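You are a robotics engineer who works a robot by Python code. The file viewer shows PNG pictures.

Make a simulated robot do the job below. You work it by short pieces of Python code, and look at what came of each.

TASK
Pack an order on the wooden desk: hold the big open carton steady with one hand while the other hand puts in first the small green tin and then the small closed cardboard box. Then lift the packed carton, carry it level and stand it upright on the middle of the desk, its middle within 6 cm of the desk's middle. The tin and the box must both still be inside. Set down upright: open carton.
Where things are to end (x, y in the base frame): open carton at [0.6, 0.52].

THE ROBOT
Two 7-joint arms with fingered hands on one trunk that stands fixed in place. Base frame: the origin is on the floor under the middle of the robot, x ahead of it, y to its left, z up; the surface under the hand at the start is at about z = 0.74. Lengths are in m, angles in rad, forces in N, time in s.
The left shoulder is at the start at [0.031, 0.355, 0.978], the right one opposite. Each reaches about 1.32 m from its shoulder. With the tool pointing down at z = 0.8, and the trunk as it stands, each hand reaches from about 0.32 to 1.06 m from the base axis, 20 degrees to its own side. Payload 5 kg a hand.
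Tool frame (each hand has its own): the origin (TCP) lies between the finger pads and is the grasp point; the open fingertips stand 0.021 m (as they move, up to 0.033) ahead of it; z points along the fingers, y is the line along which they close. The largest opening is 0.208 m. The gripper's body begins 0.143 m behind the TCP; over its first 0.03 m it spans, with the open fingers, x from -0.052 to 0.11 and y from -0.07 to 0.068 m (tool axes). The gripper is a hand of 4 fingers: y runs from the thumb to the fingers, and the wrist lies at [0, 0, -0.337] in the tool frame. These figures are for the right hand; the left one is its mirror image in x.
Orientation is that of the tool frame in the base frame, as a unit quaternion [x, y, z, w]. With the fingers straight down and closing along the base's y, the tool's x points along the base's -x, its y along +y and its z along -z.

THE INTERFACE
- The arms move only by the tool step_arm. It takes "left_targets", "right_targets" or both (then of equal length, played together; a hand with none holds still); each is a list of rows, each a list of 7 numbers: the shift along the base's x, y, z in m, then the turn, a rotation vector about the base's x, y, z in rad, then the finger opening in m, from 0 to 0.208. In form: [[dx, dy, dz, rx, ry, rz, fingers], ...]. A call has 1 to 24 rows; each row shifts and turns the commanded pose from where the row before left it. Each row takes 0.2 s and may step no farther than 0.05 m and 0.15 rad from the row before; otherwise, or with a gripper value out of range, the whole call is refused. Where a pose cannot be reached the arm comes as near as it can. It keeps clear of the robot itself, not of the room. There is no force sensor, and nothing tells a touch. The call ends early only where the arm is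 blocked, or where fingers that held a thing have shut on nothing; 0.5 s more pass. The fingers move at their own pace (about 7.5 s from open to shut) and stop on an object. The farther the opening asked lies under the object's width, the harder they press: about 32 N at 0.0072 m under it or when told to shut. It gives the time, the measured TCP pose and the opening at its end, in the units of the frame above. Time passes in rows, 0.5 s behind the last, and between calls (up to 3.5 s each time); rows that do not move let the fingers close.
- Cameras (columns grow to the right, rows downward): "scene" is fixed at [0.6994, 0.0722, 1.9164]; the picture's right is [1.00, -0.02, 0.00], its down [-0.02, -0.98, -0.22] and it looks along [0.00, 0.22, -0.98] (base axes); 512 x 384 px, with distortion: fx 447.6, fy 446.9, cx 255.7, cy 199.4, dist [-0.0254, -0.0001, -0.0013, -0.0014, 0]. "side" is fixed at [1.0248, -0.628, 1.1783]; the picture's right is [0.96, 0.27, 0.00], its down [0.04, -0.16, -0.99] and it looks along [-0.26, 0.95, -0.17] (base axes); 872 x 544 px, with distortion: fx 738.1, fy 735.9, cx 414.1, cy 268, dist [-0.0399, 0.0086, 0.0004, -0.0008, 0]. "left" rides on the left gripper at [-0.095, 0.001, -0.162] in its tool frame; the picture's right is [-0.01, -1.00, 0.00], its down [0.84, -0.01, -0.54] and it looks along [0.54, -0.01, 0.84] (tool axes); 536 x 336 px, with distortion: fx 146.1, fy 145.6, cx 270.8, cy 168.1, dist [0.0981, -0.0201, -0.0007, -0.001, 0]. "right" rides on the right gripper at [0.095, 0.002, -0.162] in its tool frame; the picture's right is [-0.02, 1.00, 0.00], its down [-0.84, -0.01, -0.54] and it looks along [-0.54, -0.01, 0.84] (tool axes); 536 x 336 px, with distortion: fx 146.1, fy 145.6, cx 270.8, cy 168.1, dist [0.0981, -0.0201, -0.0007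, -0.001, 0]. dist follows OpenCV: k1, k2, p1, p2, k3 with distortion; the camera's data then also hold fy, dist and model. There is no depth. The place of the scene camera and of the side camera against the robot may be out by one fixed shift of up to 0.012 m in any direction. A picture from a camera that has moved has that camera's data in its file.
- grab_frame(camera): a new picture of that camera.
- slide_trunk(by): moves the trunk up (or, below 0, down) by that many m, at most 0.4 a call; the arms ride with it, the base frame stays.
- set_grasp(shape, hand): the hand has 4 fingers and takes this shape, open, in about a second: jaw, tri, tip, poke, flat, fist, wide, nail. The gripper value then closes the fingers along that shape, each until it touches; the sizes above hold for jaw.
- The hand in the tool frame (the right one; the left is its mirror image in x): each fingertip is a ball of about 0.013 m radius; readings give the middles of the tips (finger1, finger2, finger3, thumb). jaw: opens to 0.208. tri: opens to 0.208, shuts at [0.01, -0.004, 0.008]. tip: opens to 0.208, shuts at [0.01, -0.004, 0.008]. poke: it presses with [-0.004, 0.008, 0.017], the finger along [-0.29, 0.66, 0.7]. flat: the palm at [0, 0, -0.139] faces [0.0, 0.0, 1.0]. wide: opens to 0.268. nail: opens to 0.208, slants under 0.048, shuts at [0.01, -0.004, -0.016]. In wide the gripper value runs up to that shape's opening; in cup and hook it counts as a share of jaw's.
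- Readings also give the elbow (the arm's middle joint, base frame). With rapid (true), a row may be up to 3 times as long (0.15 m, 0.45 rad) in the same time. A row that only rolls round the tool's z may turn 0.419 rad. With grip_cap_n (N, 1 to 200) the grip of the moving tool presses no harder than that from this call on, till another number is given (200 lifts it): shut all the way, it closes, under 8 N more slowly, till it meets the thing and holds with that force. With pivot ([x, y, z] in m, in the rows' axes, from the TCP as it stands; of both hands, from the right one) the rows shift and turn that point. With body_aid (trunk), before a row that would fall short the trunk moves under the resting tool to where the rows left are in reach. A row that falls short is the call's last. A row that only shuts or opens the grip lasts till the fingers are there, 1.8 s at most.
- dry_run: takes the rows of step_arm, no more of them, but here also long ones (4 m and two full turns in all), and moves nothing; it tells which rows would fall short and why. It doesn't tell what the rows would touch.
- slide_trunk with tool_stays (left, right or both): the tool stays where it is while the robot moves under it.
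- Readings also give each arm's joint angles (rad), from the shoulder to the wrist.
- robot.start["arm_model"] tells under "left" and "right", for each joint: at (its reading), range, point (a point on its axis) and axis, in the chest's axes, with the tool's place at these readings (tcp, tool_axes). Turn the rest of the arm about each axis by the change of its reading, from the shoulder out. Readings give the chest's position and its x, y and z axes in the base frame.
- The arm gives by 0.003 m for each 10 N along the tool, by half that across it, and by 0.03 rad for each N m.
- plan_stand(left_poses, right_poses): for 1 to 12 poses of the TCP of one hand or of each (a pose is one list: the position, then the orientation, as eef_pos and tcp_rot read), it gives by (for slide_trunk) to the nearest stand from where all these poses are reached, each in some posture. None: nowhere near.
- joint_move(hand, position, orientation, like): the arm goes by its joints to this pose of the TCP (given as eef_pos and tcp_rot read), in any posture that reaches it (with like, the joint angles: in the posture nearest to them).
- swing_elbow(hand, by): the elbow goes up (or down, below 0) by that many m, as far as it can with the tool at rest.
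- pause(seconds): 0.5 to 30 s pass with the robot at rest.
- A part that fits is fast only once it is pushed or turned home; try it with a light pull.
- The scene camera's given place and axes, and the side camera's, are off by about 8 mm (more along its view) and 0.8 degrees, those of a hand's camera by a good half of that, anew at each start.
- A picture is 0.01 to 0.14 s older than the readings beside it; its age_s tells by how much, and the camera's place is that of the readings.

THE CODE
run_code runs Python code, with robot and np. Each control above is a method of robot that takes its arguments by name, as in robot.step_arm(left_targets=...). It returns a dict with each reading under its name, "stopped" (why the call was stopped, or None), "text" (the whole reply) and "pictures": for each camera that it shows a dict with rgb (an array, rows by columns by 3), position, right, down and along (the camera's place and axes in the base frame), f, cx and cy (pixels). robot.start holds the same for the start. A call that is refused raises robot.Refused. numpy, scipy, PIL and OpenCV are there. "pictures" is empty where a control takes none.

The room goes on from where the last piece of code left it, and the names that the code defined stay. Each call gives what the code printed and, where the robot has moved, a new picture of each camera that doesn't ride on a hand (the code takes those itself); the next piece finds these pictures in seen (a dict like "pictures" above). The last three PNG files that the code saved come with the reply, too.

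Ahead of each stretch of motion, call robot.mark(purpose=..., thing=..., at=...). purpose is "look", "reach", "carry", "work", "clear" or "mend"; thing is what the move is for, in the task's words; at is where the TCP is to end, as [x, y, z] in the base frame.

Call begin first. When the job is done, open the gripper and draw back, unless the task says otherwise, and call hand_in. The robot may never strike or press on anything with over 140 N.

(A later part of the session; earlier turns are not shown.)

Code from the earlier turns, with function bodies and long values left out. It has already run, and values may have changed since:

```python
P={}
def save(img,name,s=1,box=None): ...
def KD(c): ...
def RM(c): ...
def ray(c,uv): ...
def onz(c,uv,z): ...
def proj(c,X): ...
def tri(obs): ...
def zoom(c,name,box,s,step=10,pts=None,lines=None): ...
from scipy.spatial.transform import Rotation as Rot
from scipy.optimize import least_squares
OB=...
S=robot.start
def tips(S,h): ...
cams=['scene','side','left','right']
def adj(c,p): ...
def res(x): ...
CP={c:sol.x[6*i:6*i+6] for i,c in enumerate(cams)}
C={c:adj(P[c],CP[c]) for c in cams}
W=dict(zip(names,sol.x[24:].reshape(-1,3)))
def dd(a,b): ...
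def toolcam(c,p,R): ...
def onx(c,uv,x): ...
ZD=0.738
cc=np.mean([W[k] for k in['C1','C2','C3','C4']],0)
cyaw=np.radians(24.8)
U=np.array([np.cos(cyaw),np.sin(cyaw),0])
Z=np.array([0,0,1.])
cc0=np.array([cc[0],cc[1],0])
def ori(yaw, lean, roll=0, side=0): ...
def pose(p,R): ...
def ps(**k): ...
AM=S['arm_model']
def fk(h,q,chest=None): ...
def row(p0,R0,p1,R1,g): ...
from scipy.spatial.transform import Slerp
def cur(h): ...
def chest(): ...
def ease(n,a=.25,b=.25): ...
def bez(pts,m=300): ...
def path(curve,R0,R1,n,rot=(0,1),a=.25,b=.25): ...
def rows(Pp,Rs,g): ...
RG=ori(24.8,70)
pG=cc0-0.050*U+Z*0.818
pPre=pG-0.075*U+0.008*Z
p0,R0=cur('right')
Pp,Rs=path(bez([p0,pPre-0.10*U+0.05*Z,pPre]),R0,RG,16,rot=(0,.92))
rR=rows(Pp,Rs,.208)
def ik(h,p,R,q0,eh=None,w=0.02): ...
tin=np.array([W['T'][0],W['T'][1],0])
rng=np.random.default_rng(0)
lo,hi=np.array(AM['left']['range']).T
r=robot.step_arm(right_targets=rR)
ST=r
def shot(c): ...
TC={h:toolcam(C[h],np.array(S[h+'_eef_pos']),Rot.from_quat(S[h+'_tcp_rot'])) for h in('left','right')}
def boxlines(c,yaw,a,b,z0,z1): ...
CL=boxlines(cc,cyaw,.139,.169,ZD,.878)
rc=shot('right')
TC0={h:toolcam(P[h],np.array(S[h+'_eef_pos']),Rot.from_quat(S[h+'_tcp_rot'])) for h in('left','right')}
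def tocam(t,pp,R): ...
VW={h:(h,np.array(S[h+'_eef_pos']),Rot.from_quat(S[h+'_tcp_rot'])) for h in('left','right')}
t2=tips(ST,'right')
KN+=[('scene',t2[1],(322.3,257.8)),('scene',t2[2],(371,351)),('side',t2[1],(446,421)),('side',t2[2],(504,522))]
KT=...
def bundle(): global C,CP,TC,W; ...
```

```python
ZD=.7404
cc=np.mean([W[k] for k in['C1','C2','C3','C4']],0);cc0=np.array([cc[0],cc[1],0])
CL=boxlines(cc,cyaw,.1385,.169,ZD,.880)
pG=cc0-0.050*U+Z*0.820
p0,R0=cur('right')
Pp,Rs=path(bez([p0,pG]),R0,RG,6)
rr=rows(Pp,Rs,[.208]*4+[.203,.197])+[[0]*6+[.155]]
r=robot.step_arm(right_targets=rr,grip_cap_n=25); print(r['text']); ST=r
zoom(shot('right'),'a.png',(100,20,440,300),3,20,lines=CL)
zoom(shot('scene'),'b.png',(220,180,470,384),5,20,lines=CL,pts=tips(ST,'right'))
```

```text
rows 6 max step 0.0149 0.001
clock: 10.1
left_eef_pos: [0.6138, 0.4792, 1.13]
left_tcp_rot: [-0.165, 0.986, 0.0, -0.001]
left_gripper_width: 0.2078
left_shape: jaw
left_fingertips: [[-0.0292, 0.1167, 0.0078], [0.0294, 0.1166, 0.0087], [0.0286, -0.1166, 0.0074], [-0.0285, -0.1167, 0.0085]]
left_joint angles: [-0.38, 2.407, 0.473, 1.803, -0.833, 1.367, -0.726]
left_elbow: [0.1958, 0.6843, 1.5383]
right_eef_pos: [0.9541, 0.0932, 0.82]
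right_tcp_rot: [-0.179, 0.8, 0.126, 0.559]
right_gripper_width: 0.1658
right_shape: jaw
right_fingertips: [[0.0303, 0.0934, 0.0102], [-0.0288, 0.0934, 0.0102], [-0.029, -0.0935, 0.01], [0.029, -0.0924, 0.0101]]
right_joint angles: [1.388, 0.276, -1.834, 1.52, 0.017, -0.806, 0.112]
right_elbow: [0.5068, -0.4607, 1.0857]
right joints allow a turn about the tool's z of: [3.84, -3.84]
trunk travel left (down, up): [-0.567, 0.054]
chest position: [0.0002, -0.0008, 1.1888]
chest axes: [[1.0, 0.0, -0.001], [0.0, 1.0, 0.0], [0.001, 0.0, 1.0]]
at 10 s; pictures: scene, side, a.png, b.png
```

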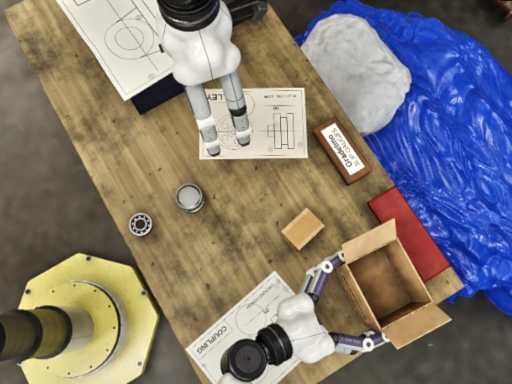

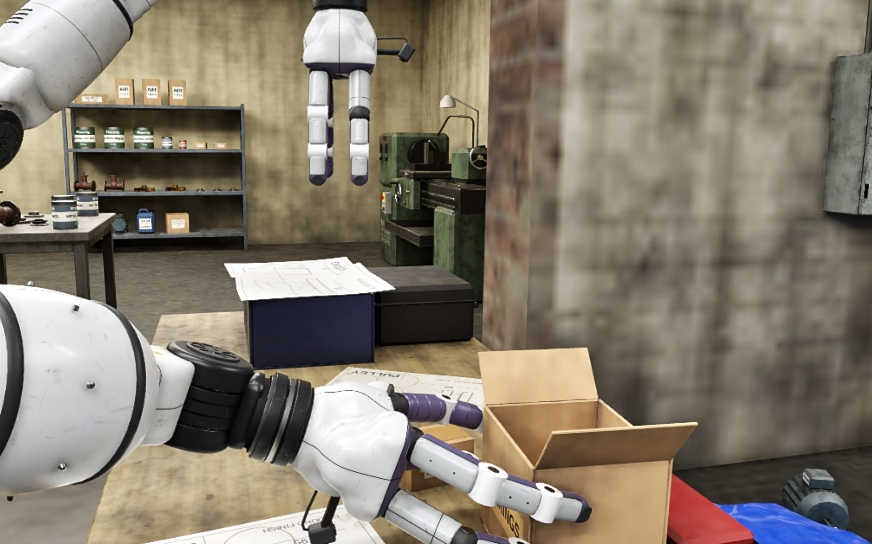

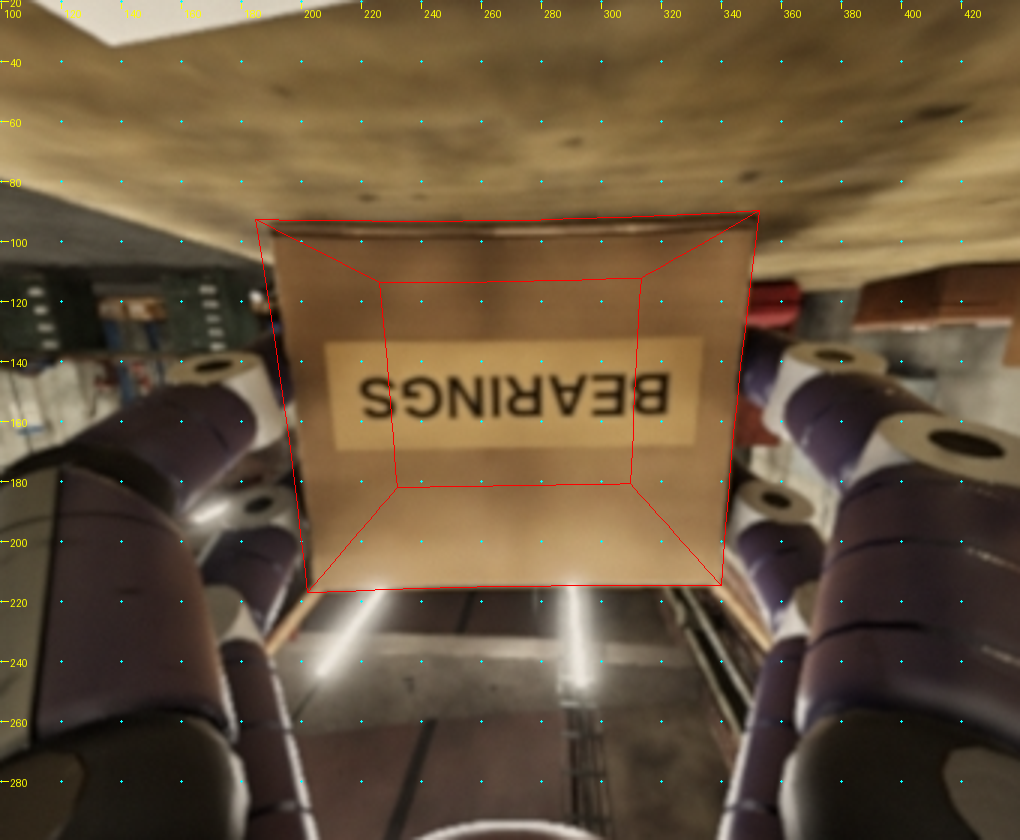

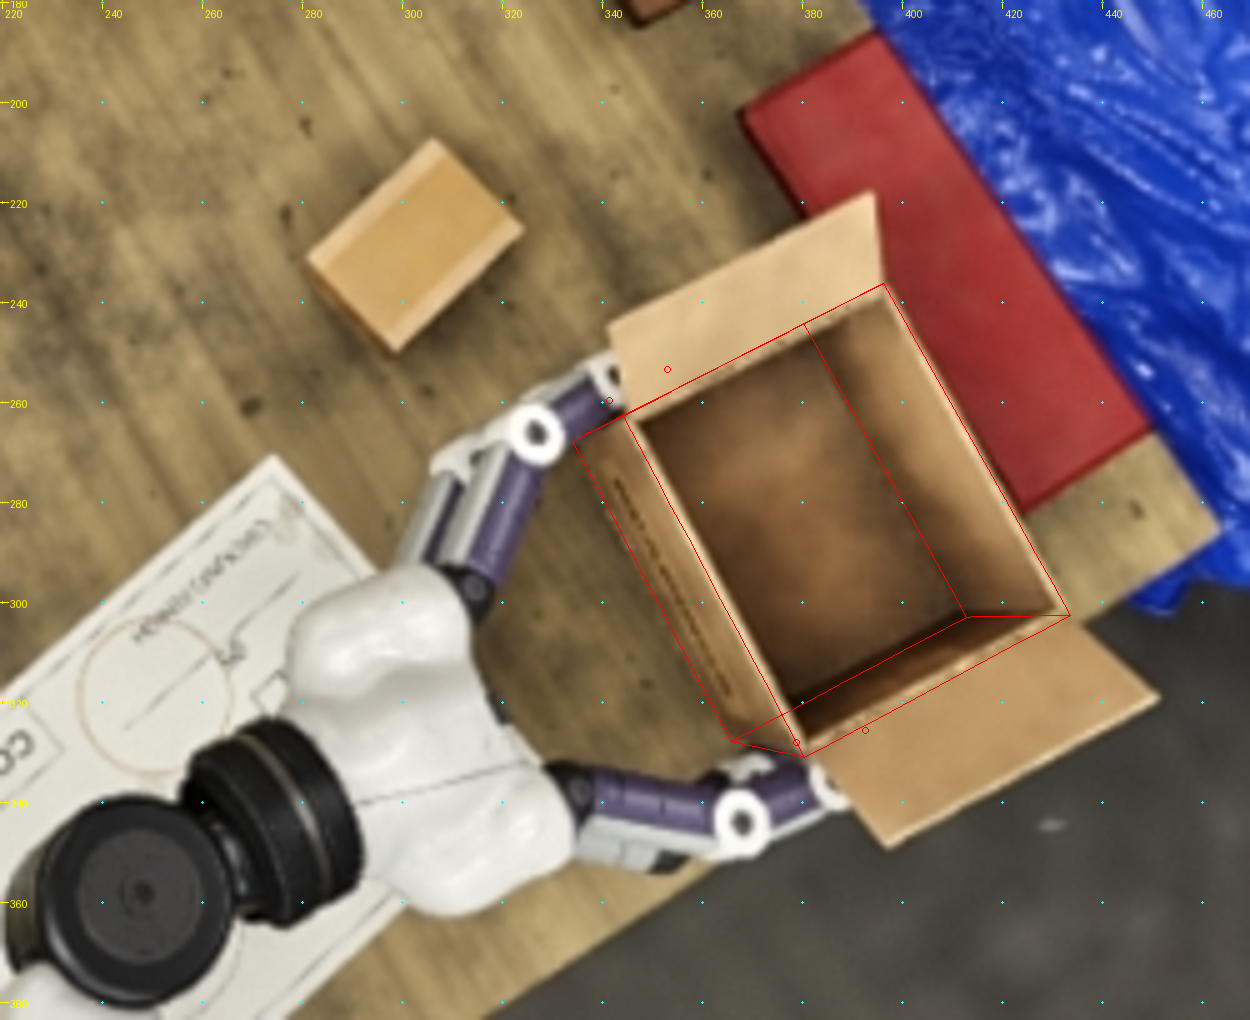

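```python
sc=shot('scene');sd=shot('side')
zoom(sc,'a.png',(325,205,465,360),7)
zoom(sd,'b.png',(460,330,720,544),5,20)
pp,R=cur('right'); t=toolcam(sc,pp,R)
for n,uv in [('PIP2',(327,266)),('MCP2',(314.7,297)),('DIP2',(343,254.8)),('PIP3',(368,344)),('MCP3',(335,337.5))]: print(n,onx(t,uv,-.045))
t=toolcam(sc,*VW['r2'][1:])
for n,uv in [('PIP2',(299.7,280.8)),('MCP2',(284.5,313.5)),('DIP2',(314,264.8)),('PIP3',(339.5,359.8)),('DIP3',(361,356.3)),('MCP3',(304.5,354))]: print('open',n,onx(t,uv,-.045))
```

```text
PIP2 [-0.045   0.0952 -0.0788]
MCP2 [-0.045   0.0479 -0.143 ]
DIP2 [-0.045   0.1012 -0.0268]
PIP3 [-0.045  -0.095  -0.0803]
MCP3 [-0.045  -0.0471 -0.1447]
open PIP2 [-0.045   0.0946 -0.0793]
open MCP2 [-0.045   0.0469 -0.1471]
open DIP2 [-0.045   0.1125 -0.0282]
open PIP3 [-0.045  -0.0937 -0.0791]
open DIP3 [-0.045  -0.1114 -0.0282]
open MCP3 [-0.045  -0.0465 -0.1467]
at 10 s; pictures: a.png, b.png
```

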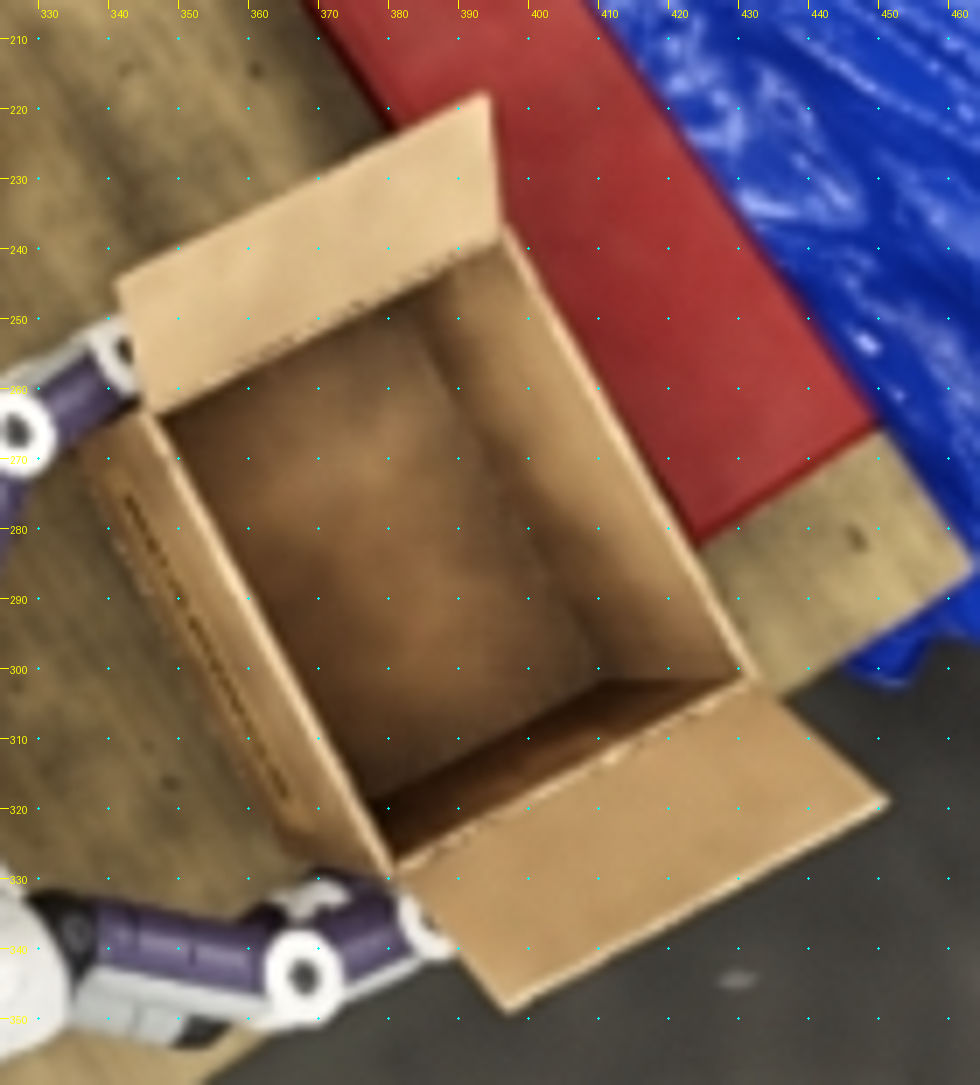

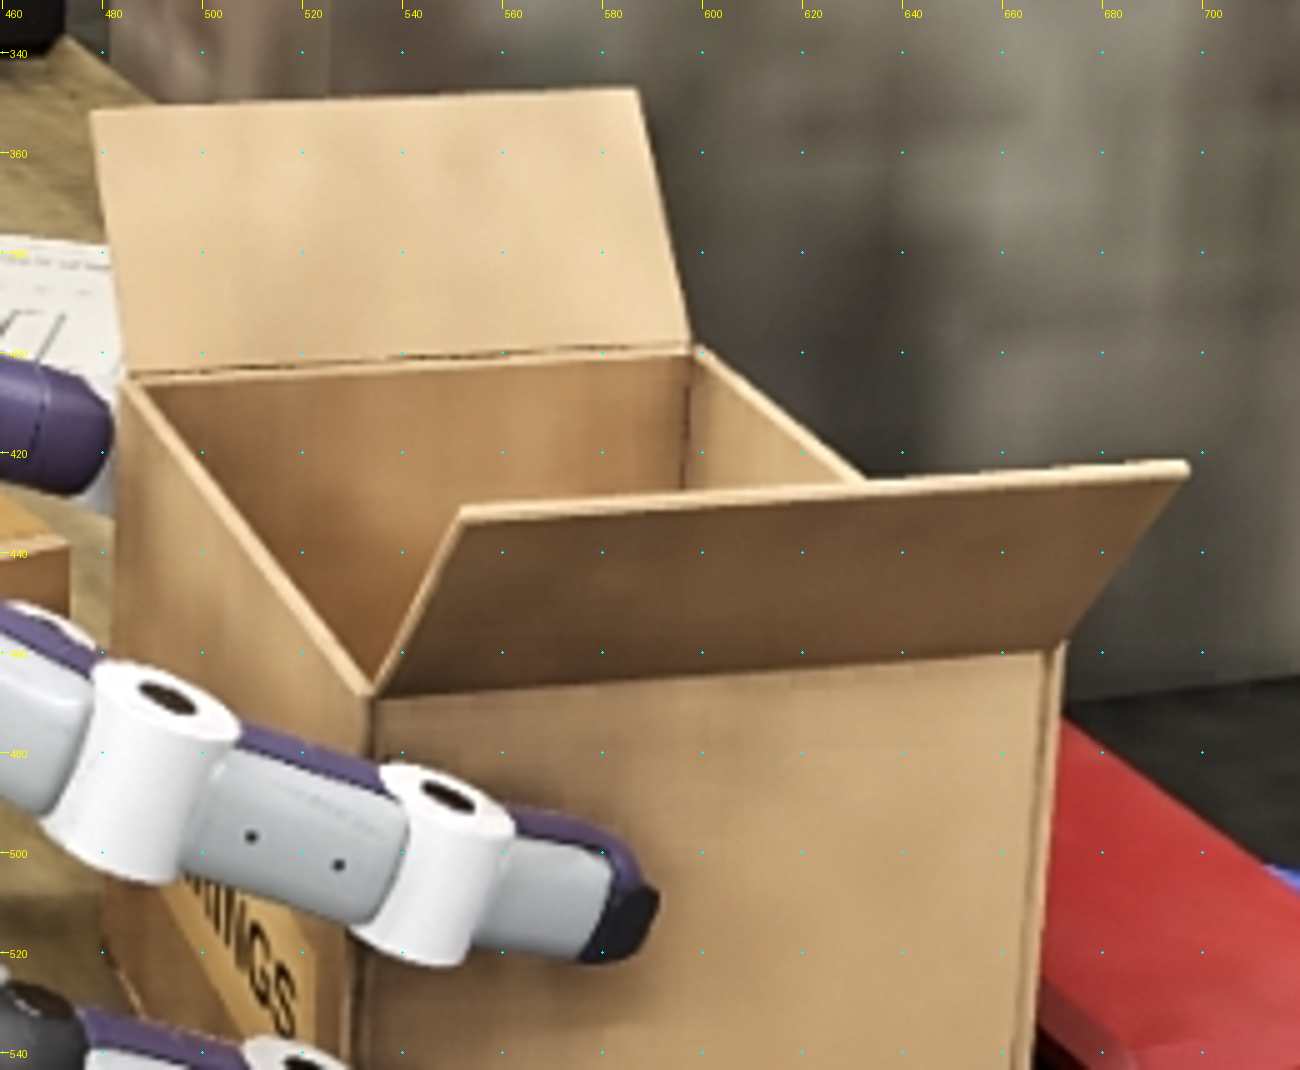

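```python
tin=np.array([W['T'][0],W['T'][1],0])
q0=np.array(ST['left_joint angles']);p0,R0=cur('left')
def segd(p,a,b):
    t=np.clip(np.dot(p-a,b-a)/np.dot(b-a,b-a),0,1); return np.linalg.norm(p-a-t*(b-a))
for p,R in [(tin+Z*1.0,ori(24.8,5)),(np.array([.56,.42,1.02]),ori(24.8,5)),(np.array([.55,.48,1.02]),ori(24.8,10))]:
  for eh in (1.25,1.35,1.45,1.55):
    q,e,el=ik('left',p,R,np.array([1.9,.95,-1.5,2.29,-1.45,1.6,.1]),eh)
    tr=[fk('left',q0+(q-q0)*s,chest()) for s in np.linspace(0,1,21)]
    print(p,q.round(2),round(e,4),el.round(2),'dev',round(max(segd(t[0],p0,p) for t in tr),3),'minz',round(min(t[0][2] for t in tr),3))
print(robot.dry_run(left_targets=[row(p0,R0,tin+Z*.8,ori(24.8,5),.1)])['text'])
print(robot.dry_run(left_targets=[row(p0,R0,tin+Z*.8,ori(24.8,5),.1),[0,0,.2,0,0,0,.1],row(tin+Z,ori(24.8,5),cc0+Z,ori(24.8,13),.1)])['text'])
for g in (.15,.1,.08,.065,.05,.03,0):
    print(g,robot.dry_run(left_targets=[[0,0,0,0,0,0,g]])['text'])
```

```text
[0.5291 0.3507 1.    ] [ 1.76  1.   -1.44  2.22 -1.4   1.74  0.09] 0.0 [0.32 0.76 1.25] dev 0.247 minz 0.965
[0.5291 0.3507 1.    ] [ 2.15  0.98 -1.9   2.22 -1.31  1.52  0.04] 0.0 [0.29 0.76 1.35] dev 0.243 minz 0.968
[0.5291 0.3507 1.    ] [ 2.48  0.87 -2.3   2.22 -1.2   1.29 -0.04] 0.0 [0.26 0.72 1.45] dev 0.231 minz 0.974
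[0.5291 0.3507 1.    ] [ 2.68  0.7  -2.57  2.22 -1.06  1.08 -0.14] 0.0 [0.23 0.67 1.53] dev 0.212 minz 0.975
[0.56 0.42 1.02] [ 1.79  1.1  -1.45  2.13 -1.41  1.77 -0.09] 0.0 [0.28 0.79 1.25] dev 0.262 minz 0.977
[0.56 0.42 1.02] [ 2.24  1.06 -2.    2.13 -1.3   1.54 -0.14] 0.0 [0.25 0.78 1.35] dev 0.263 minz 0.972
[0.56 0.42 1.02] [ 2.58  0.92 -2.43  2.13 -1.17  1.31 -0.22] 0.0 [0.22 0.75 1.45] dev 0.249 minz 0.969
[0.56 0.42 1.02] [ 2.68  0.84 -2.57  2.13 -1.11  1.21 -0.27] 0.0 [0.21 0.72 1.49] dev 0.24 minz 0.968
[0.55 0.48 1.02] [ 1.87  1.23 -1.53  2.2  -1.48  1.74 -0.17] 0.0 [0.22 0.82 1.25] dev 0.25 minz 0.98
[0.55 0.48 1.02] [ 2.44  1.16 -2.19  2.2  -1.38  1.51 -0.21] 0.0 [0.19 0.81 1.35] dev 0.257 minz 0.967
[0.55 0.48 1.02] [ 2.72  1.02 -2.57  2.2  -1.28  1.31 -0.26] 0.0 [0.16 0.78 1.43] dev 0.243 minz 0.961
[0.55 0.48 1.02] [ 2.72  1.02 -2.57  2.2  -1.28  1.31 -0.26] 0.0001 [0.16 0.78 1.43] dev 0.243 minz 0.961
every row is in reach
left fingertips at the last pose, as now bent (base frame): [[0.508, 0.469, 0.794], [0.455, 0.445, 0.789], [0.553, 0.232, 0.789], [0.605, 0.256, 0.794]]
left hand would fall short: row 3 (row 3: joint 1, 2 at its end (1 is at the shoulder); short by 0.278 m and 0.087 rad; another posture of the arm reaches the last pose; with body_aid the robot looks for a place from which the rows are in reach)
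left fingertips at the last pose, as now bent (base frame): [[0.979, 0.232, 0.998], [0.928, 0.208, 0.985], [1.026, -0.004, 0.985], [1.077, 0.019, 0.998]]
0.15 every row is in reach
left fingertips at the last pose, as now bent (base frame): [[0.604, 0.599, 1.121], [0.549, 0.58, 1.121], [0.625, 0.359, 1.121], [0.68, 0.377, 1.121]]
0.1 every row is in reach
left fingertips at the last pose, as now bent (base frame): [[0.604, 0.599, 1.121], [0.549, 0.58, 1.121], [0.625, 0.359, 1.121], [0.68, 0.377, 1.121]]
0.08 every row is in reach
left fingertips at the last pose, as now bent (base frame): [[0.604, 0.599, 1.121], [0.549, 0.58, 1.121], [0.625, 0.359, 1.121], [0.68, 0.377, 1.121]]
0.065 every row is in reach
left fingertips at the last pose, as now bent (base frame): [[0.604, 0.599, 1.121], [0.549, 0.58, 1.121], [0.625, 0.359, 1.121], [0.68, 0.377, 1.121]]
0.05 every row is in reach
left fingertips at the last pose, as now bent (base frame): [[0.604, 0.599, 1.121], [0.549, 0.58, 1.121], [0.625, 0.359, 1.121], [0.68, 0.377, 1.121]]
0.03 every row is in reach
left fingertips at the last pose, as now bent (base frame): [[0.604, 0.599, 1.121], [0.549, 0.58, 1.121], [0.625, 0.359, 1.121], [0.68, 0.377, 1.121]]
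0 every row is in reach
left fingertips at the last pose, as now bent (base frame): [[0.604, 0.599, 1.121], [0.549, 0.58, 1.121], [0.625, 0.359, 1.121], [0.68, 0.377, 1.121]]
at 10 s; pictures: scene, side
```

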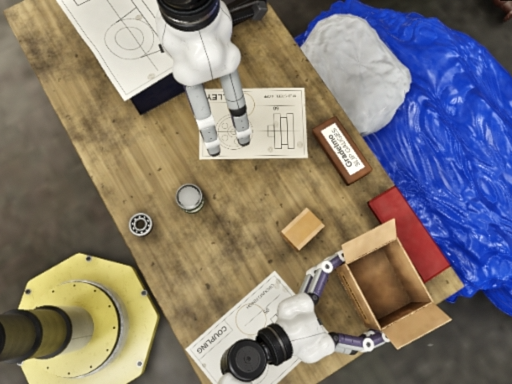

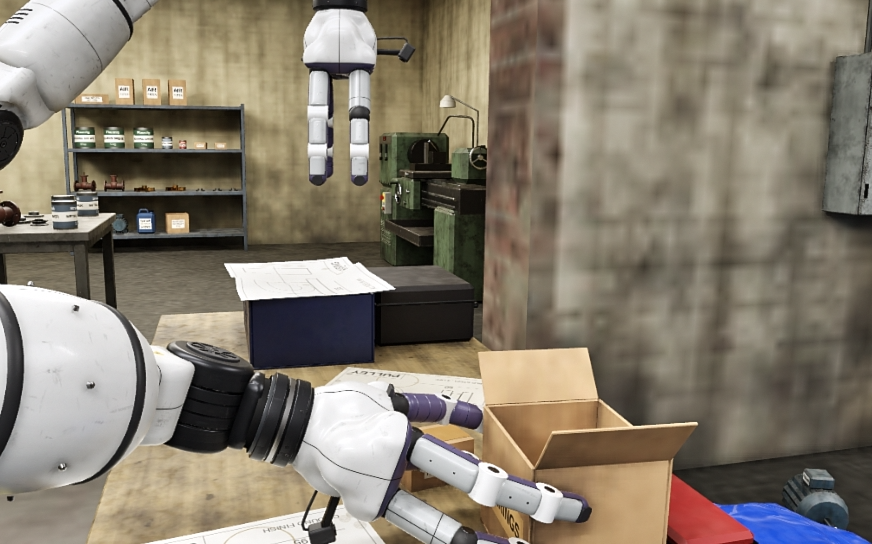

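```python
ft=np.array(S['left_fingertips']); out=[]
for x in (.47,.5,.529):
 for y in (.351,.40):
  for z in (.98,1.02):
   for lean,side in ((5,0),(13,0),(13,-10)):
    for eh in (1.35,1.45):
      p=np.array([x,y,z]);R=ori(24.8,lean,side=side)
      q,e,el=ik('left',p,R,np.array([2.2,.95,-1.9,2.29,-1.3,1.5,.05]),eh)
      tr=[fk('left',q0+(q-q0)*s,chest()) for s in np.linspace(0,1,15)]
      out.append((round(max(segd(t[0],p0,p) for t in tr),3),x,y,z,lean,side,eh,round(min((t[0]+t[1].apply(ft))[:,2].min() for t in tr),3),round(e,4),q.round(2).tolist()))
for o in sorted(out)[:45]: print(*o)
```

```text
0.222 0.47 0.351 1.02 5 0 1.45 0.931 0.0 [2.56, 0.93, -2.27, 2.33, -1.16, 1.33, 0.03]
0.223 0.47 0.351 1.02 13 0 1.45 0.932 0.0 [2.55, 0.93, -2.22, 2.43, -1.3, 1.35, 0.16]
0.225 0.5 0.351 1.02 5 0 1.45 0.923 0.0 [2.52, 0.9, -2.27, 2.27, -1.17, 1.33, -0.01]
0.226 0.47 0.351 0.98 5 0 1.45 0.904 0.0 [2.54, 0.91, -2.35, 2.36, -1.22, 1.25, 0.05]
0.226 0.47 0.351 1.02 13 -10 1.45 0.932 0.0 [2.77, 1.01, -2.46, 2.48, -1.31, 1.14, 0.1]
0.227 0.5 0.351 1.02 13 0 1.45 0.925 0.0 [2.52, 0.9, -2.23, 2.36, -1.31, 1.34, 0.12]
0.228 0.47 0.351 0.98 13 0 1.45 0.905 0.0 [2.53, 0.9, -2.3, 2.46, -1.38, 1.27, 0.2]
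0.228 0.529 0.351 1.02 5 0 1.45 0.916 0.0 [2.48, 0.88, -2.26, 2.2, -1.17, 1.33, -0.05]
0.229 0.5 0.351 0.98 5 0 1.45 0.897 0.0 [2.5, 0.88, -2.34, 2.3, -1.23, 1.25, 0.01]
0.229 0.5 0.351 1.02 13 -10 1.45 0.925 0.0 [2.71, 0.99, -2.43, 2.42, -1.32, 1.14, 0.07]
0.23 0.529 0.351 1.02 13 0 1.45 0.917 0.0 [2.49, 0.88, -2.23, 2.3, -1.32, 1.33, 0.09]
0.231 0.47 0.351 1.02 5 0 1.35 0.94 0.0 [2.19, 1.04, -1.85, 2.33, -1.25, 1.56, 0.11]
0.231 0.529 0.351 1.02 13 -10 1.45 0.919 0.0 [2.65, 0.97, -2.41, 2.36, -1.33, 1.13, 0.04]
0.232 0.47 0.351 1.02 13 0 1.35 0.941 0.0 [2.18, 1.03, -1.8, 2.43, -1.37, 1.58, 0.22]
0.232 0.5 0.351 0.98 13 0 1.45 0.898 0.0 [2.5, 0.88, -2.3, 2.39, -1.38, 1.26, 0.16]
0.232 0.529 0.351 0.98 5 0 1.45 0.89 0.0 [2.47, 0.86, -2.33, 2.23, -1.22, 1.24, -0.03]
0.233 0.47 0.351 0.98 13 -10 1.45 0.903 0.0 [2.73, 0.99, -2.53, 2.51, -1.41, 1.07, 0.15]
0.233 0.47 0.4 1.02 5 0 1.45 0.923 0.0 [2.7, 0.98, -2.45, 2.33, -1.16, 1.32, -0.09]
0.233 0.47 0.4 1.02 13 0 1.45 0.925 0.0 [2.71, 0.99, -2.42, 2.43, -1.3, 1.32, 0.04]
0.234 0.47 0.4 0.98 5 0 1.45 0.896 0.0 [2.67, 0.96, -2.51, 2.36, -1.22, 1.24, -0.06]
0.235 0.5 0.351 0.98 13 -10 1.45 0.897 0.0 [2.67, 0.97, -2.5, 2.45, -1.41, 1.06, 0.12]
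0.235 0.529 0.351 0.98 13 0 1.45 0.891 0.0 [2.47, 0.86, -2.3, 2.33, -1.38, 1.25, 0.12]
0.236 0.47 0.351 0.98 5 0 1.35 0.912 0.0 [2.2, 1.03, -1.95, 2.36, -1.32, 1.48, 0.12]
0.236 0.47 0.351 1.02 13 -10 1.35 0.942 0.0 [2.38, 1.15, -2.01, 2.48, -1.39, 1.38, 0.16]
0.236 0.47 0.4 0.98 13 0 1.45 0.897 0.0 [2.68, 0.97, -2.49, 2.46, -1.38, 1.24, 0.08]
0.236 0.5 0.351 1.02 5 0 1.35 0.933 0.0 [2.17, 1.01, -1.85, 2.27, -1.27, 1.56, 0.07]
0.237 0.529 0.351 0.98 13 -10 1.45 0.891 0.0 [2.62, 0.94, -2.48, 2.39, -1.41, 1.05, 0.09]
0.238 0.47 0.351 0.98 13 0 1.35 0.911 0.0 [2.19, 1.02, -1.91, 2.46, -1.45, 1.51, 0.24]
0.238 0.5 0.351 1.02 13 0 1.35 0.933 0.0 [2.16, 1.01, -1.82, 2.36, -1.39, 1.58, 0.18]
0.238 0.5 0.4 1.02 5 0 1.45 0.916 0.0 [2.64, 0.96, -2.42, 2.27, -1.17, 1.32, -0.12]
0.239 0.5 0.351 1.02 13 -10 1.35 0.935 0.0 [2.33, 1.13, -2.0, 2.42, -1.41, 1.37, 0.13]
0.239 0.5 0.4 0.98 5 0 1.45 0.889 0.0 [2.62, 0.94, -2.48, 2.29, -1.23, 1.24, -0.1]
0.239 0.5 0.4 1.02 13 0 1.45 0.918 0.0 [2.66, 0.97, -2.4, 2.37, -1.31, 1.31, 0.01]
0.24 0.47 0.4 1.02 5 0 1.35 0.937 0.0 [2.33, 1.12, -2.01, 2.33, -1.25, 1.55, -0.0]
0.24 0.47 0.4 1.02 13 0 1.35 0.939 0.0 [2.33, 1.13, -1.97, 2.43, -1.37, 1.56, 0.1]
0.24 0.529 0.351 1.02 5 0 1.35 0.926 0.0 [2.15, 0.98, -1.85, 2.2, -1.29, 1.56, 0.04]
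0.241 0.5 0.4 0.98 13 0 1.45 0.89 0.0 [2.63, 0.95, -2.46, 2.39, -1.38, 1.24, 0.05]
0.241 0.529 0.4 1.02 5 0 1.45 0.909 0.0 [2.59, 0.93, -2.4, 2.2, -1.17, 1.32, -0.15]
0.242 0.5 0.351 0.98 5 0 1.35 0.906 0.0 [2.18, 1.0, -1.95, 2.3, -1.33, 1.48, 0.08]
0.242 0.529 0.351 1.02 13 -10 1.35 0.929 0.0 [2.29, 1.1, -1.98, 2.36, -1.42, 1.37, 0.09]
0.242 0.529 0.351 1.02 13 0 1.35 0.926 0.0 [2.14, 0.98, -1.82, 2.3, -1.41, 1.57, 0.14]
0.242 0.529 0.4 1.02 13 0 1.45 0.911 0.0 [2.61, 0.95, -2.38, 2.3, -1.32, 1.31, -0.02]
0.243 0.47 0.4 0.98 5 0 1.35 0.909 0.0 [2.34, 1.12, -2.11, 2.36, -1.32, 1.47, 0.01]
0.243 0.529 0.4 0.98 5 0 1.45 0.883 0.0 [2.57, 0.91, -2.46, 2.23, -1.22, 1.24, -0.13]
0.244 0.47 0.351 0.98 13 -10 1.35 0.911 0.0 [2.39, 1.14, -2.13, 2.51, -1.47, 1.31, 0.19]
at 10 s; pictures: none, as the robot has not moved
```

```python
p=tin+Z*1.08;R=ori(24.8,5)
q,e,el=ik('left',p,R,np.array([2.2,.95,-1.9,2.29,-1.3,1.5,.05]),1.42);print(q,e,el)
robot.mark(purpose='reach',thing='small green tin',at=[float(tin[0]),float(tin[1]),0.795])
try:
    r=robot.joint_move(hand='left',position=[float(x) for x in p],orientation=[float(x) for x in R.as_quat()],like=[float(x) for x in q]); print(r['text']); ST=r
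except robot.Refused as ex: print('refused',ex)
```

```text
[ 2.3898  0.9287 -2.0215  2.1487 -1.1442  1.5199 -0.0363] 1.5326777500002232e-08 [0.259  0.7426 1.42  ]
refused it found no way there; nothing moved
at 10 s; pictures: scene, side
```

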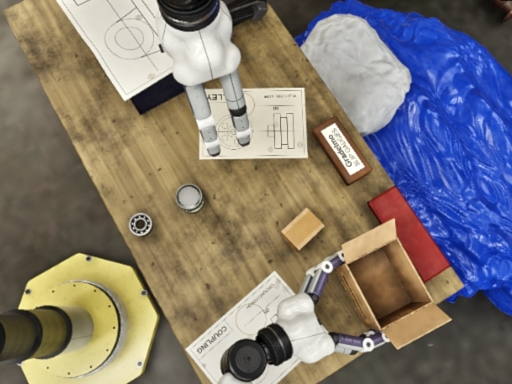

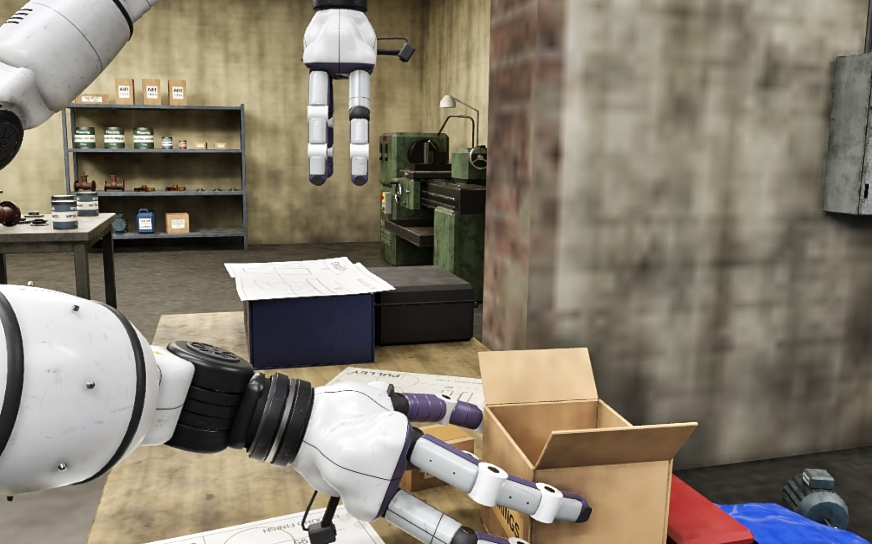

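```python
out=[]
for p in [(.5,.5,1.08),(.5,.56,1.08),(.47,.52,1.06),(.53,.52,1.08),(.5,.45,1.06),(.45,.56,1.06)]:
   for lean,side in ((5,0),(10,-15),(10,-25)):
    for eh in (1.22,1.32):
      p=np.array(p);R=ori(24.8,lean,side=side)
      q,e,el=ik('left',p,R,np.array([1.9,1.2,-1.6,2.29,-1.3,1.5,.05]),eh)
      tr=[fk('left',q0+(q-q0)*s,chest()) for s in np.linspace(0,1,15)]
      print(p,lean,side,eh,'dev',round(max(segd(t[0],p0,p) for t in tr),3),'sink',round(p[2]-min(t[0][2] for t in tr),3),'tipz',round(min((t[0]+t[1].apply(ft))[:,2].min() for t in tr),3),round(e,4),q.round(2))
```

```text
[0.5  0.5  1.08] 5 0 1.22 dev 0.191 sink 0.038 tipz 1.011 0.0 [ 1.65  1.25 -1.13  2.17 -1.33  1.96 -0.18]
[0.5  0.5  1.08] 5 0 1.32 dev 0.216 sink 0.058 tipz 0.97 0.0 [ 2.4   1.25 -1.99  2.17 -1.24  1.72 -0.25]
[0.5  0.5  1.08] 10 -15 1.22 dev 0.2 sink 0.021 tipz 1.012 0.0 [ 1.85  1.48 -1.34  2.26 -1.31  1.64 -0.28]
[0.5  0.5  1.08] 10 -15 1.32 dev 0.245 sink 0.053 tipz 0.959 0.0 [ 2.97  1.42 -2.53  2.26 -1.25  1.49 -0.33]
[0.5  0.5  1.08] 10 -25 1.22 dev 0.137 sink 0.0 tipz 1.018 0.0 [ 1.04  1.62 -0.58  2.27 -1.23  1.43 -0.39]
[0.5  0.5  1.08] 10 -25 1.32 dev 0.077 sink 0.0 tipz 1.018 0.0 [ 0.51  1.84 -0.18  2.27 -1.11  1.21 -0.48]
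[0.5  0.56 1.08] 5 0 1.22 dev 0.161 sink 0.033 tipz 1.02 0.0 [ 1.69  1.35 -1.19  2.13 -1.36  1.95 -0.33]
[0.5  0.56 1.08] 5 0 1.32 dev 0.188 sink 0.069 tipz 0.956 0.0 [ 2.67  1.31 -2.29  2.13 -1.26  1.71 -0.39]
[0.5  0.56 1.08] 10 -15 1.22 dev 0.226 sink 0.052 tipz 0.968 0.0 [ 2.88  1.55 -2.39  2.19 -1.3   1.64 -0.43]
[0.5  0.56 1.08] 10 -15 1.32 dev 0.23 sink 0.054 tipz 0.963 0.0001 [ 2.97  1.55 -2.48  2.19 -1.3   1.64 -0.43]
[0.5  0.56 1.08] 10 -25 1.22 dev 0.131 sink 0.0 tipz 1.018 0.0 [ 1.33  1.69 -0.9   2.19 -1.2   1.44 -0.54]
[0.5  0.56 1.08] 10 -25 1.32 dev 0.077 sink 0.0 tipz 1.018 0.0 [ 0.69  1.88 -0.41  2.19 -1.07  1.22 -0.64]
[0.47 0.52 1.06] 5 0 1.22 dev 0.174 sink 0.026 tipz 1.007 0.0 [ 1.7   1.35 -1.21  2.24 -1.32  1.91 -0.21]
[0.47 0.52 1.06] 5 0 1.32 dev 0.206 sink 0.052 tipz 0.954 0.0 [ 2.66  1.31 -2.28  2.24 -1.24  1.68 -0.28]
[0.47 0.52 1.06] 10 -15 1.22 dev 0.197 sink 0.013 tipz 0.999 0.0 [ 2.01  1.57 -1.52  2.31 -1.31  1.62 -0.33]
[0.47 0.52 1.06] 10 -15 1.32 dev 0.067 sink 0.0 tipz 1.017 0.0 [ 0.42  1.83 -0.07  2.31 -1.2   1.36 -0.41]
[0.47 0.52 1.06] 10 -25 1.22 dev 0.158 sink 0.0 tipz 0.998 0.0 [ 1.37  1.73 -0.95  2.31 -1.21  1.39 -0.46]
[0.47 0.52 1.06] 10 -25 1.32 dev 0.096 sink 0.0 tipz 0.998 0.0 [ 0.76  1.9  -0.48  2.31 -1.1   1.17 -0.56]
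[0.53 0.52 1.08] 5 0 1.22 dev 0.197 sink 0.042 tipz 1.006 0.0 [ 1.66  1.24 -1.16  2.09 -1.38  1.96 -0.26]
[0.53 0.52 1.08] 5 0 1.32 dev 0.217 sink 0.066 tipz 0.963 0.0 [ 2.37  1.24 -1.99  2.09 -1.27  1.72 -0.32]
[0.53 0.52 1.08] 10 -15 1.22 dev 0.2 sink 0.024 tipz 1.008 0.0 [ 1.82  1.46 -1.34  2.18 -1.33  1.64 -0.34]
[0.53 0.52 1.08] 10 -15 1.32 dev 0.241 sink 0.061 tipz 0.95 0.0 [ 2.95  1.38 -2.57  2.18 -1.25  1.45 -0.4 ]
[0.53 0.52 1.08] 10 -25 1.22 dev 0.195 sink 0.011 tipz 1.008 0.0 [ 1.73  1.57 -1.28  2.19 -1.26  1.47 -0.43]
[0.53 0.52 1.08] 10 -25 1.32 dev 0.063 sink 0.0 tipz 1.018 0.0 [ 0.38  1.83 -0.09  2.19 -1.12  1.21 -0.53]
[0.5  0.45 1.06] 5 0 1.22 dev 0.224 sink 0.037 tipz 0.989 0.0 [ 1.64  1.18 -1.16  2.22 -1.34  1.92 -0.07]
[0.5  0.45 1.06] 5 0 1.32 dev 0.243 sink 0.048 tipz 0.962 0.0 [ 2.25  1.19 -1.86  2.22 -1.25  1.69 -0.13]
[0.5  0.45 1.06] 10 -15 1.22 dev 0.224 sink 0.018 tipz 0.995 0.0 [ 1.74  1.41 -1.27  2.32 -1.34  1.61 -0.16]
[0.5  0.45 1.06] 10 -15 1.32 dev 0.266 sink 0.041 tipz 0.949 0.0 [ 2.86  1.33 -2.48  2.32 -1.26  1.37 -0.22]
[0.5  0.45 1.06] 10 -25 1.22 dev 0.282 sink 0.028 tipz 0.964 0.0 [ 2.61  1.54 -2.18  2.34 -1.29  1.39 -0.26]
[0.5  0.45 1.06] 10 -25 1.32 dev 0.298 sink 0.037 tipz 0.95 0.0001 [ 2.97  1.52 -2.55  2.34 -1.28  1.37 -0.27]
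[0.45 0.56 1.06] 5 0 1.22 dev 0.153 sink 0.021 tipz 1.013 0.0 [ 1.8   1.45 -1.31  2.25 -1.32  1.9  -0.31]
[0.45 0.56 1.06] 5 0 1.32 dev 0.188 sink 0.059 tipz 0.945 0.0 [ 2.96  1.37 -2.57  2.25 -1.25  1.71 -0.36]
[0.45 0.56 1.06] 10 -15 1.22 dev 0.133 sink 0.0 tipz 1.017 0.0 [ 1.34  1.69 -0.87  2.3  -1.27  1.58 -0.44]
[0.45 0.56 1.06] 10 -15 1.32 dev 0.083 sink 0.0 tipz 1.017 0.0 [ 0.71  1.88 -0.38  2.3  -1.17  1.36 -0.53]
[0.45 0.56 1.06] 10 -25 1.22 dev 0.145 sink 0.0 tipz 0.998 0.0 [ 1.44  1.81 -1.03  2.29 -1.17  1.39 -0.57]
[0.45 0.56 1.06] 10 -25 1.32 dev 0.099 sink 0.0 tipz 0.998 0.0 [ 0.91  1.97 -0.65  2.29 -1.05  1.18 -0.68]
at 10 s; pictures: none, as the robot has not moved
```

```python
for p in [(.485,.52,1.07),(.48,.55,1.07)]:
    p=np.array(p);R=ori(24.8,5,side=-4)
    q,e,el=ik('left',p,R,np.array([1.75,1.35,-1.25,2.24,-1.3,1.82,-.25]),1.22);print(q,e,el)
    tr=[fk('left',q0+(q-q0)*s,chest()) for s in np.linspace(0,1,15)]
    print('dev',round(max(segd(t[0],p0,p) for t in tr),3))
    try:
        r=robot.joint_move(hand='left',position=[float(x) for x in p],orientation=[float(x) for x in R.as_quat()],like=[float(x) for x in q]); print(r['text']); ST=r; break
    except robot.Refused as ex: print('refused',ex)
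```

```text
[ 1.7049  1.3698 -1.2033  2.2035 -1.3093  1.8602 -0.2553] 4.575451380853638e-09 [0.153  0.8469 1.22  ]
dev 0.177
clock: 18.9
left_eef_pos: [0.4849, 0.5196, 1.0706]
left_tcp_rot: [-0.217, 0.975, -0.024, 0.05]
left_gripper_width: 0.2079
left_shape: jaw
left_fingertips: [[-0.0292, 0.1167, 0.0078], [0.0294, 0.1166, 0.0087], [0.0286, -0.1166, 0.0074], [-0.0285, -0.1167, 0.0085]]
left_joint angles: [1.676, 1.367, -1.169, 2.206, -1.312, 1.868, -0.246]
left_elbow: [0.1569, 0.8455, 1.2177]
right_eef_pos: [0.9544, 0.0931, 0.82]
right_tcp_rot: [-0.178, 0.8, 0.126, 0.559]
right_gripper_width: 0.1649
right_shape: jaw
right_fingertips: [[0.0303, 0.0934, 0.0102], [-0.0288, 0.0934, 0.0102], [-0.029, -0.0935, 0.01], [0.029, -0.0924, 0.0101]]
right_joint angles: [1.391, 0.276, -1.838, 1.518, 0.019, -0.805, 0.115]
right_elbow: [0.5107, -0.4576, 1.0896]
trunk travel left (down, up): [-0.567, 0.054]
chest position: [0.0003, -0.001, 1.1889]
chest axes: [[1.0, 0.0, -0.0011], [0.0, 1.0, 0.0002], [0.0011, -0.0002, 1.0]]
at 19 s; pictures: scene, side
```

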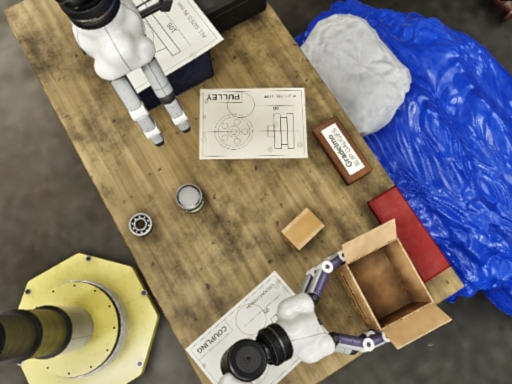

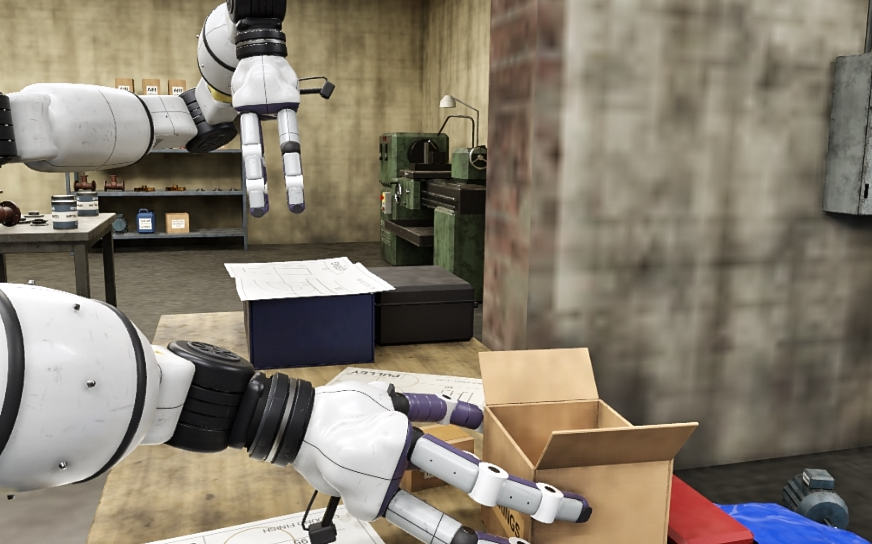

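```python
p0,R0=cur('left')
RT=ori(24.8,6); pTpre=tin+Z*0.85-0.003*U
Pp,Rs=path(bez([p0,pTpre+0.14*Z-.01*U,pTpre]),R0,RT,21)
rT=rows(Pp,Rs,.078)
print(robot.dry_run(left_targets=rT)['text'])
bx=np.mean([W[k] for k in['B1','B2','B3','B4']],0);bx0=np.array([bx[0],bx[1],0])
def seq(L,g=.06,h='left'):
    a,b=cur(h);o=[]
    for p,R in L: o.append(row(a,b,p,R,g));a,b=p,R
    return o
for lean in (9,11,13):
    Ri=ori(24.8,lean);zt=Ri.apply([0,0,1]);pin=cc0+.008*U+Z*.80
    L=[(pTpre,RT),(tin+Z*.795,RT),(tin+Z*1.0,RT),(pin-.2*zt,Ri),(pin,Ri),(pin-.2*zt,Ri)]
    print(lean,robot.dry_run(left_targets=seq(L))['text'])
zoom(shot('scene'),'a.png',(325,205,465,360),7)
```

```text
rows 21 max step 0.0174 0.004
every row is in reach
left fingertips at the last pose, as now bent (base frame): [[0.505, 0.468, 0.844], [0.452, 0.444, 0.838], [0.55, 0.232, 0.839], [0.602, 0.256, 0.845]]
9 every row is in reach
left fingertips at the last pose, as now bent (base frame): [[0.958, 0.223, 0.993], [0.905, 0.199, 0.984], [1.003, -0.013, 0.985], [1.055, 0.011, 0.994]]
11 every row is in reach
left fingertips at the last pose, as now bent (base frame): [[0.951, 0.22, 0.993], [0.9, 0.197, 0.982], [0.997, -0.016, 0.982], [1.049, 0.008, 0.994]]
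13 every row is in reach
left fingertips at the last pose, as now bent (base frame): [[0.945, 0.217, 0.993], [0.894, 0.194, 0.98], [0.992, -0.019, 0.98], [1.043, 0.005, 0.993]]
at 19 s; pictures: scene, side, a.png
```

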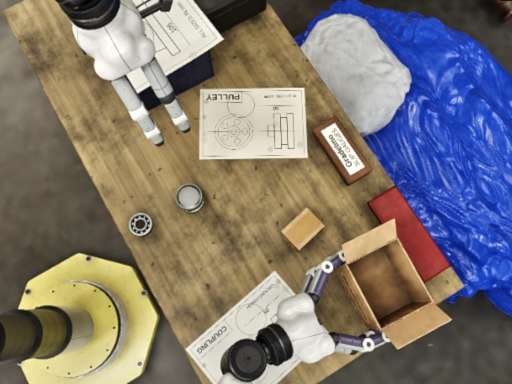

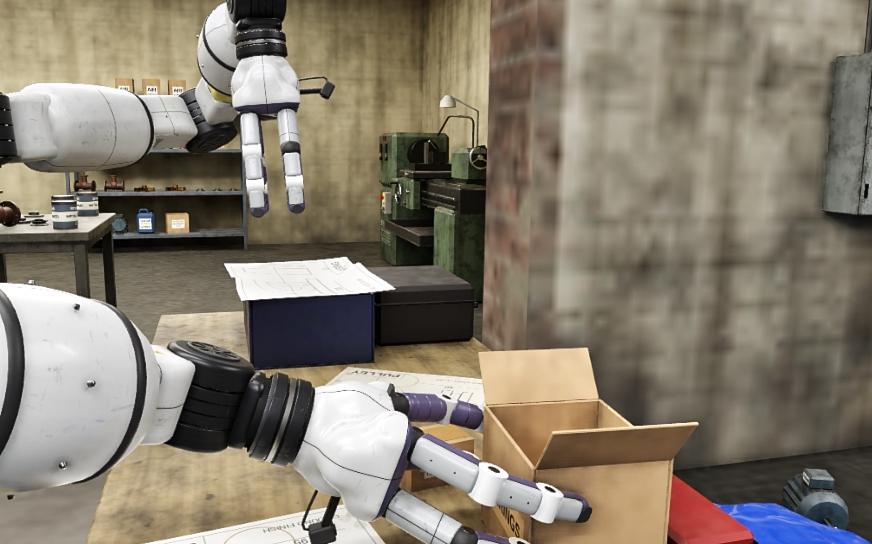

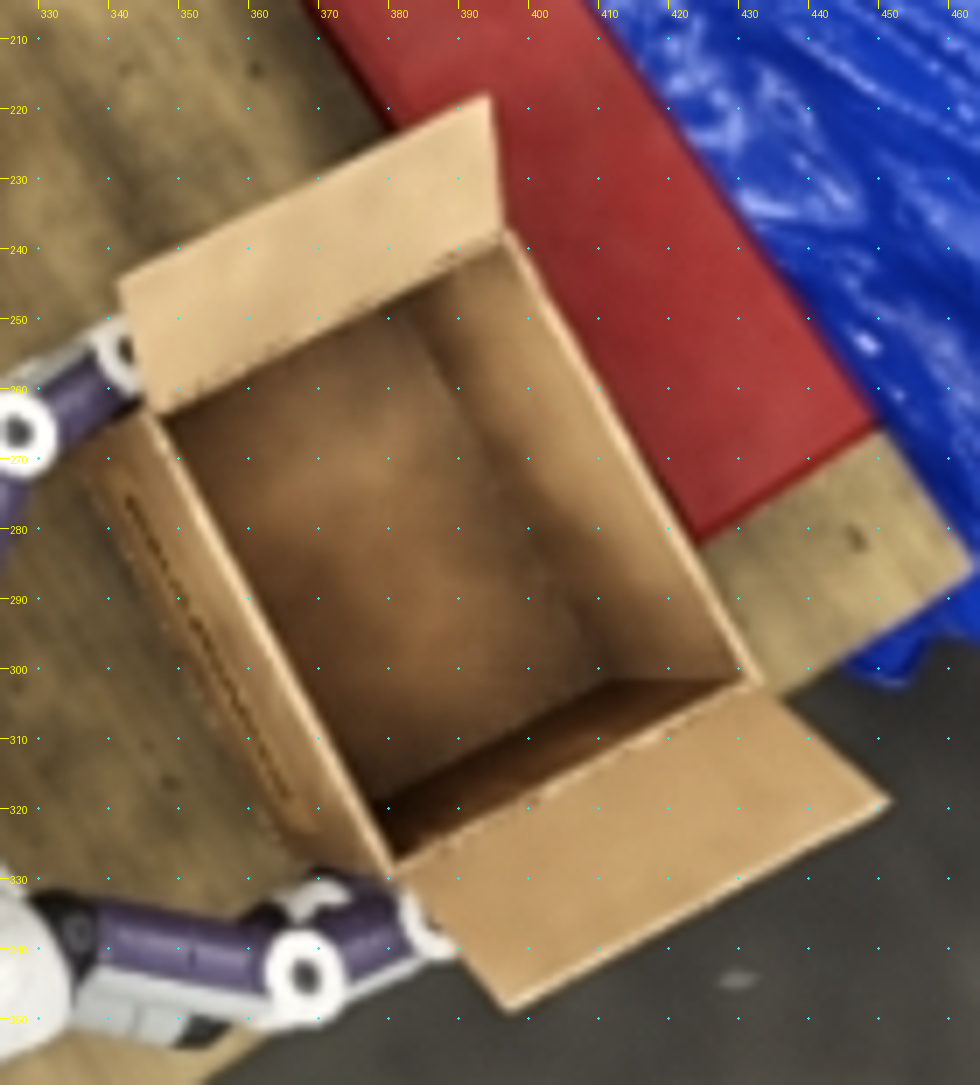

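```python
r=robot.step_arm(left_targets=rT,right_targets=[[0]*6+[.155]]*len(rT),grip_cap_n=12); print(r['text']); ST=r
def circ(c,rad,z): 
    a=np.linspace(0,2*np.pi,25);Q=np.c_[c[0]+rad*np.cos(a),c[1]+rad*np.sin(a),z+0*a];return list(zip(Q[:-1],Q[1:]))
lc=shot('left');zoom(lc,'a.png',(90,70,450,300),4,20,lines=circ(tin,.0348,.7933),pts=tips(ST,'left'))
zoom(shot('scene'),'b.png',(120,120,470,384),4,20,lines=CL,pts=tips(ST,'left'))
```

```text
clock: 23.4
left_eef_pos: [0.5262, 0.351, 0.8492]
left_tcp_rot: [-0.216, 0.975, 0.01, 0.049]
left_gripper_width: 0.0774
left_shape: jaw
left_fingertips: [[-0.0287, 0.0524, 0.0086], [0.0296, 0.0523, 0.0088], [0.0282, -0.0514, 0.009], [-0.0286, -0.052, 0.0084]]
left_joint angles: [1.447, 1.025, -1.438, 2.286, -1.703, 1.642, 0.113]
left_elbow: [0.3145, 0.7716, 1.1565]
right_eef_pos: [0.9543, 0.0934, 0.82]
right_tcp_rot: [-0.177, 0.8, 0.125, 0.56]
right_gripper_width: 0.1675
right_shape: jaw
right_fingertips: [[0.0293, 0.0943, 0.0104], [-0.0289, 0.0943, 0.0094], [-0.0286, -0.0944, 0.0096], [0.0295, -0.0943, 0.009]]
right_joint angles: [1.388, 0.276, -1.836, 1.518, 0.014, -0.805, 0.117]
right_elbow: [0.5088, -0.4599, 1.0904]
left joints allow a turn about the tool's z of: [3.142, -2.793]
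right joints allow a turn about the tool's z of: [3.84, -3.84]
trunk travel left (down, up): [-0.567, 0.054]
chest position: [0.0003, -0.0007, 1.1897]
chest axes: [[1.0, 0.0, -0.0011], [0.0, 1.0, -0.0001], [0.0011, 0.0001, 1.0]]
at 23 s; pictures: scene, side, a.png, b.png
```

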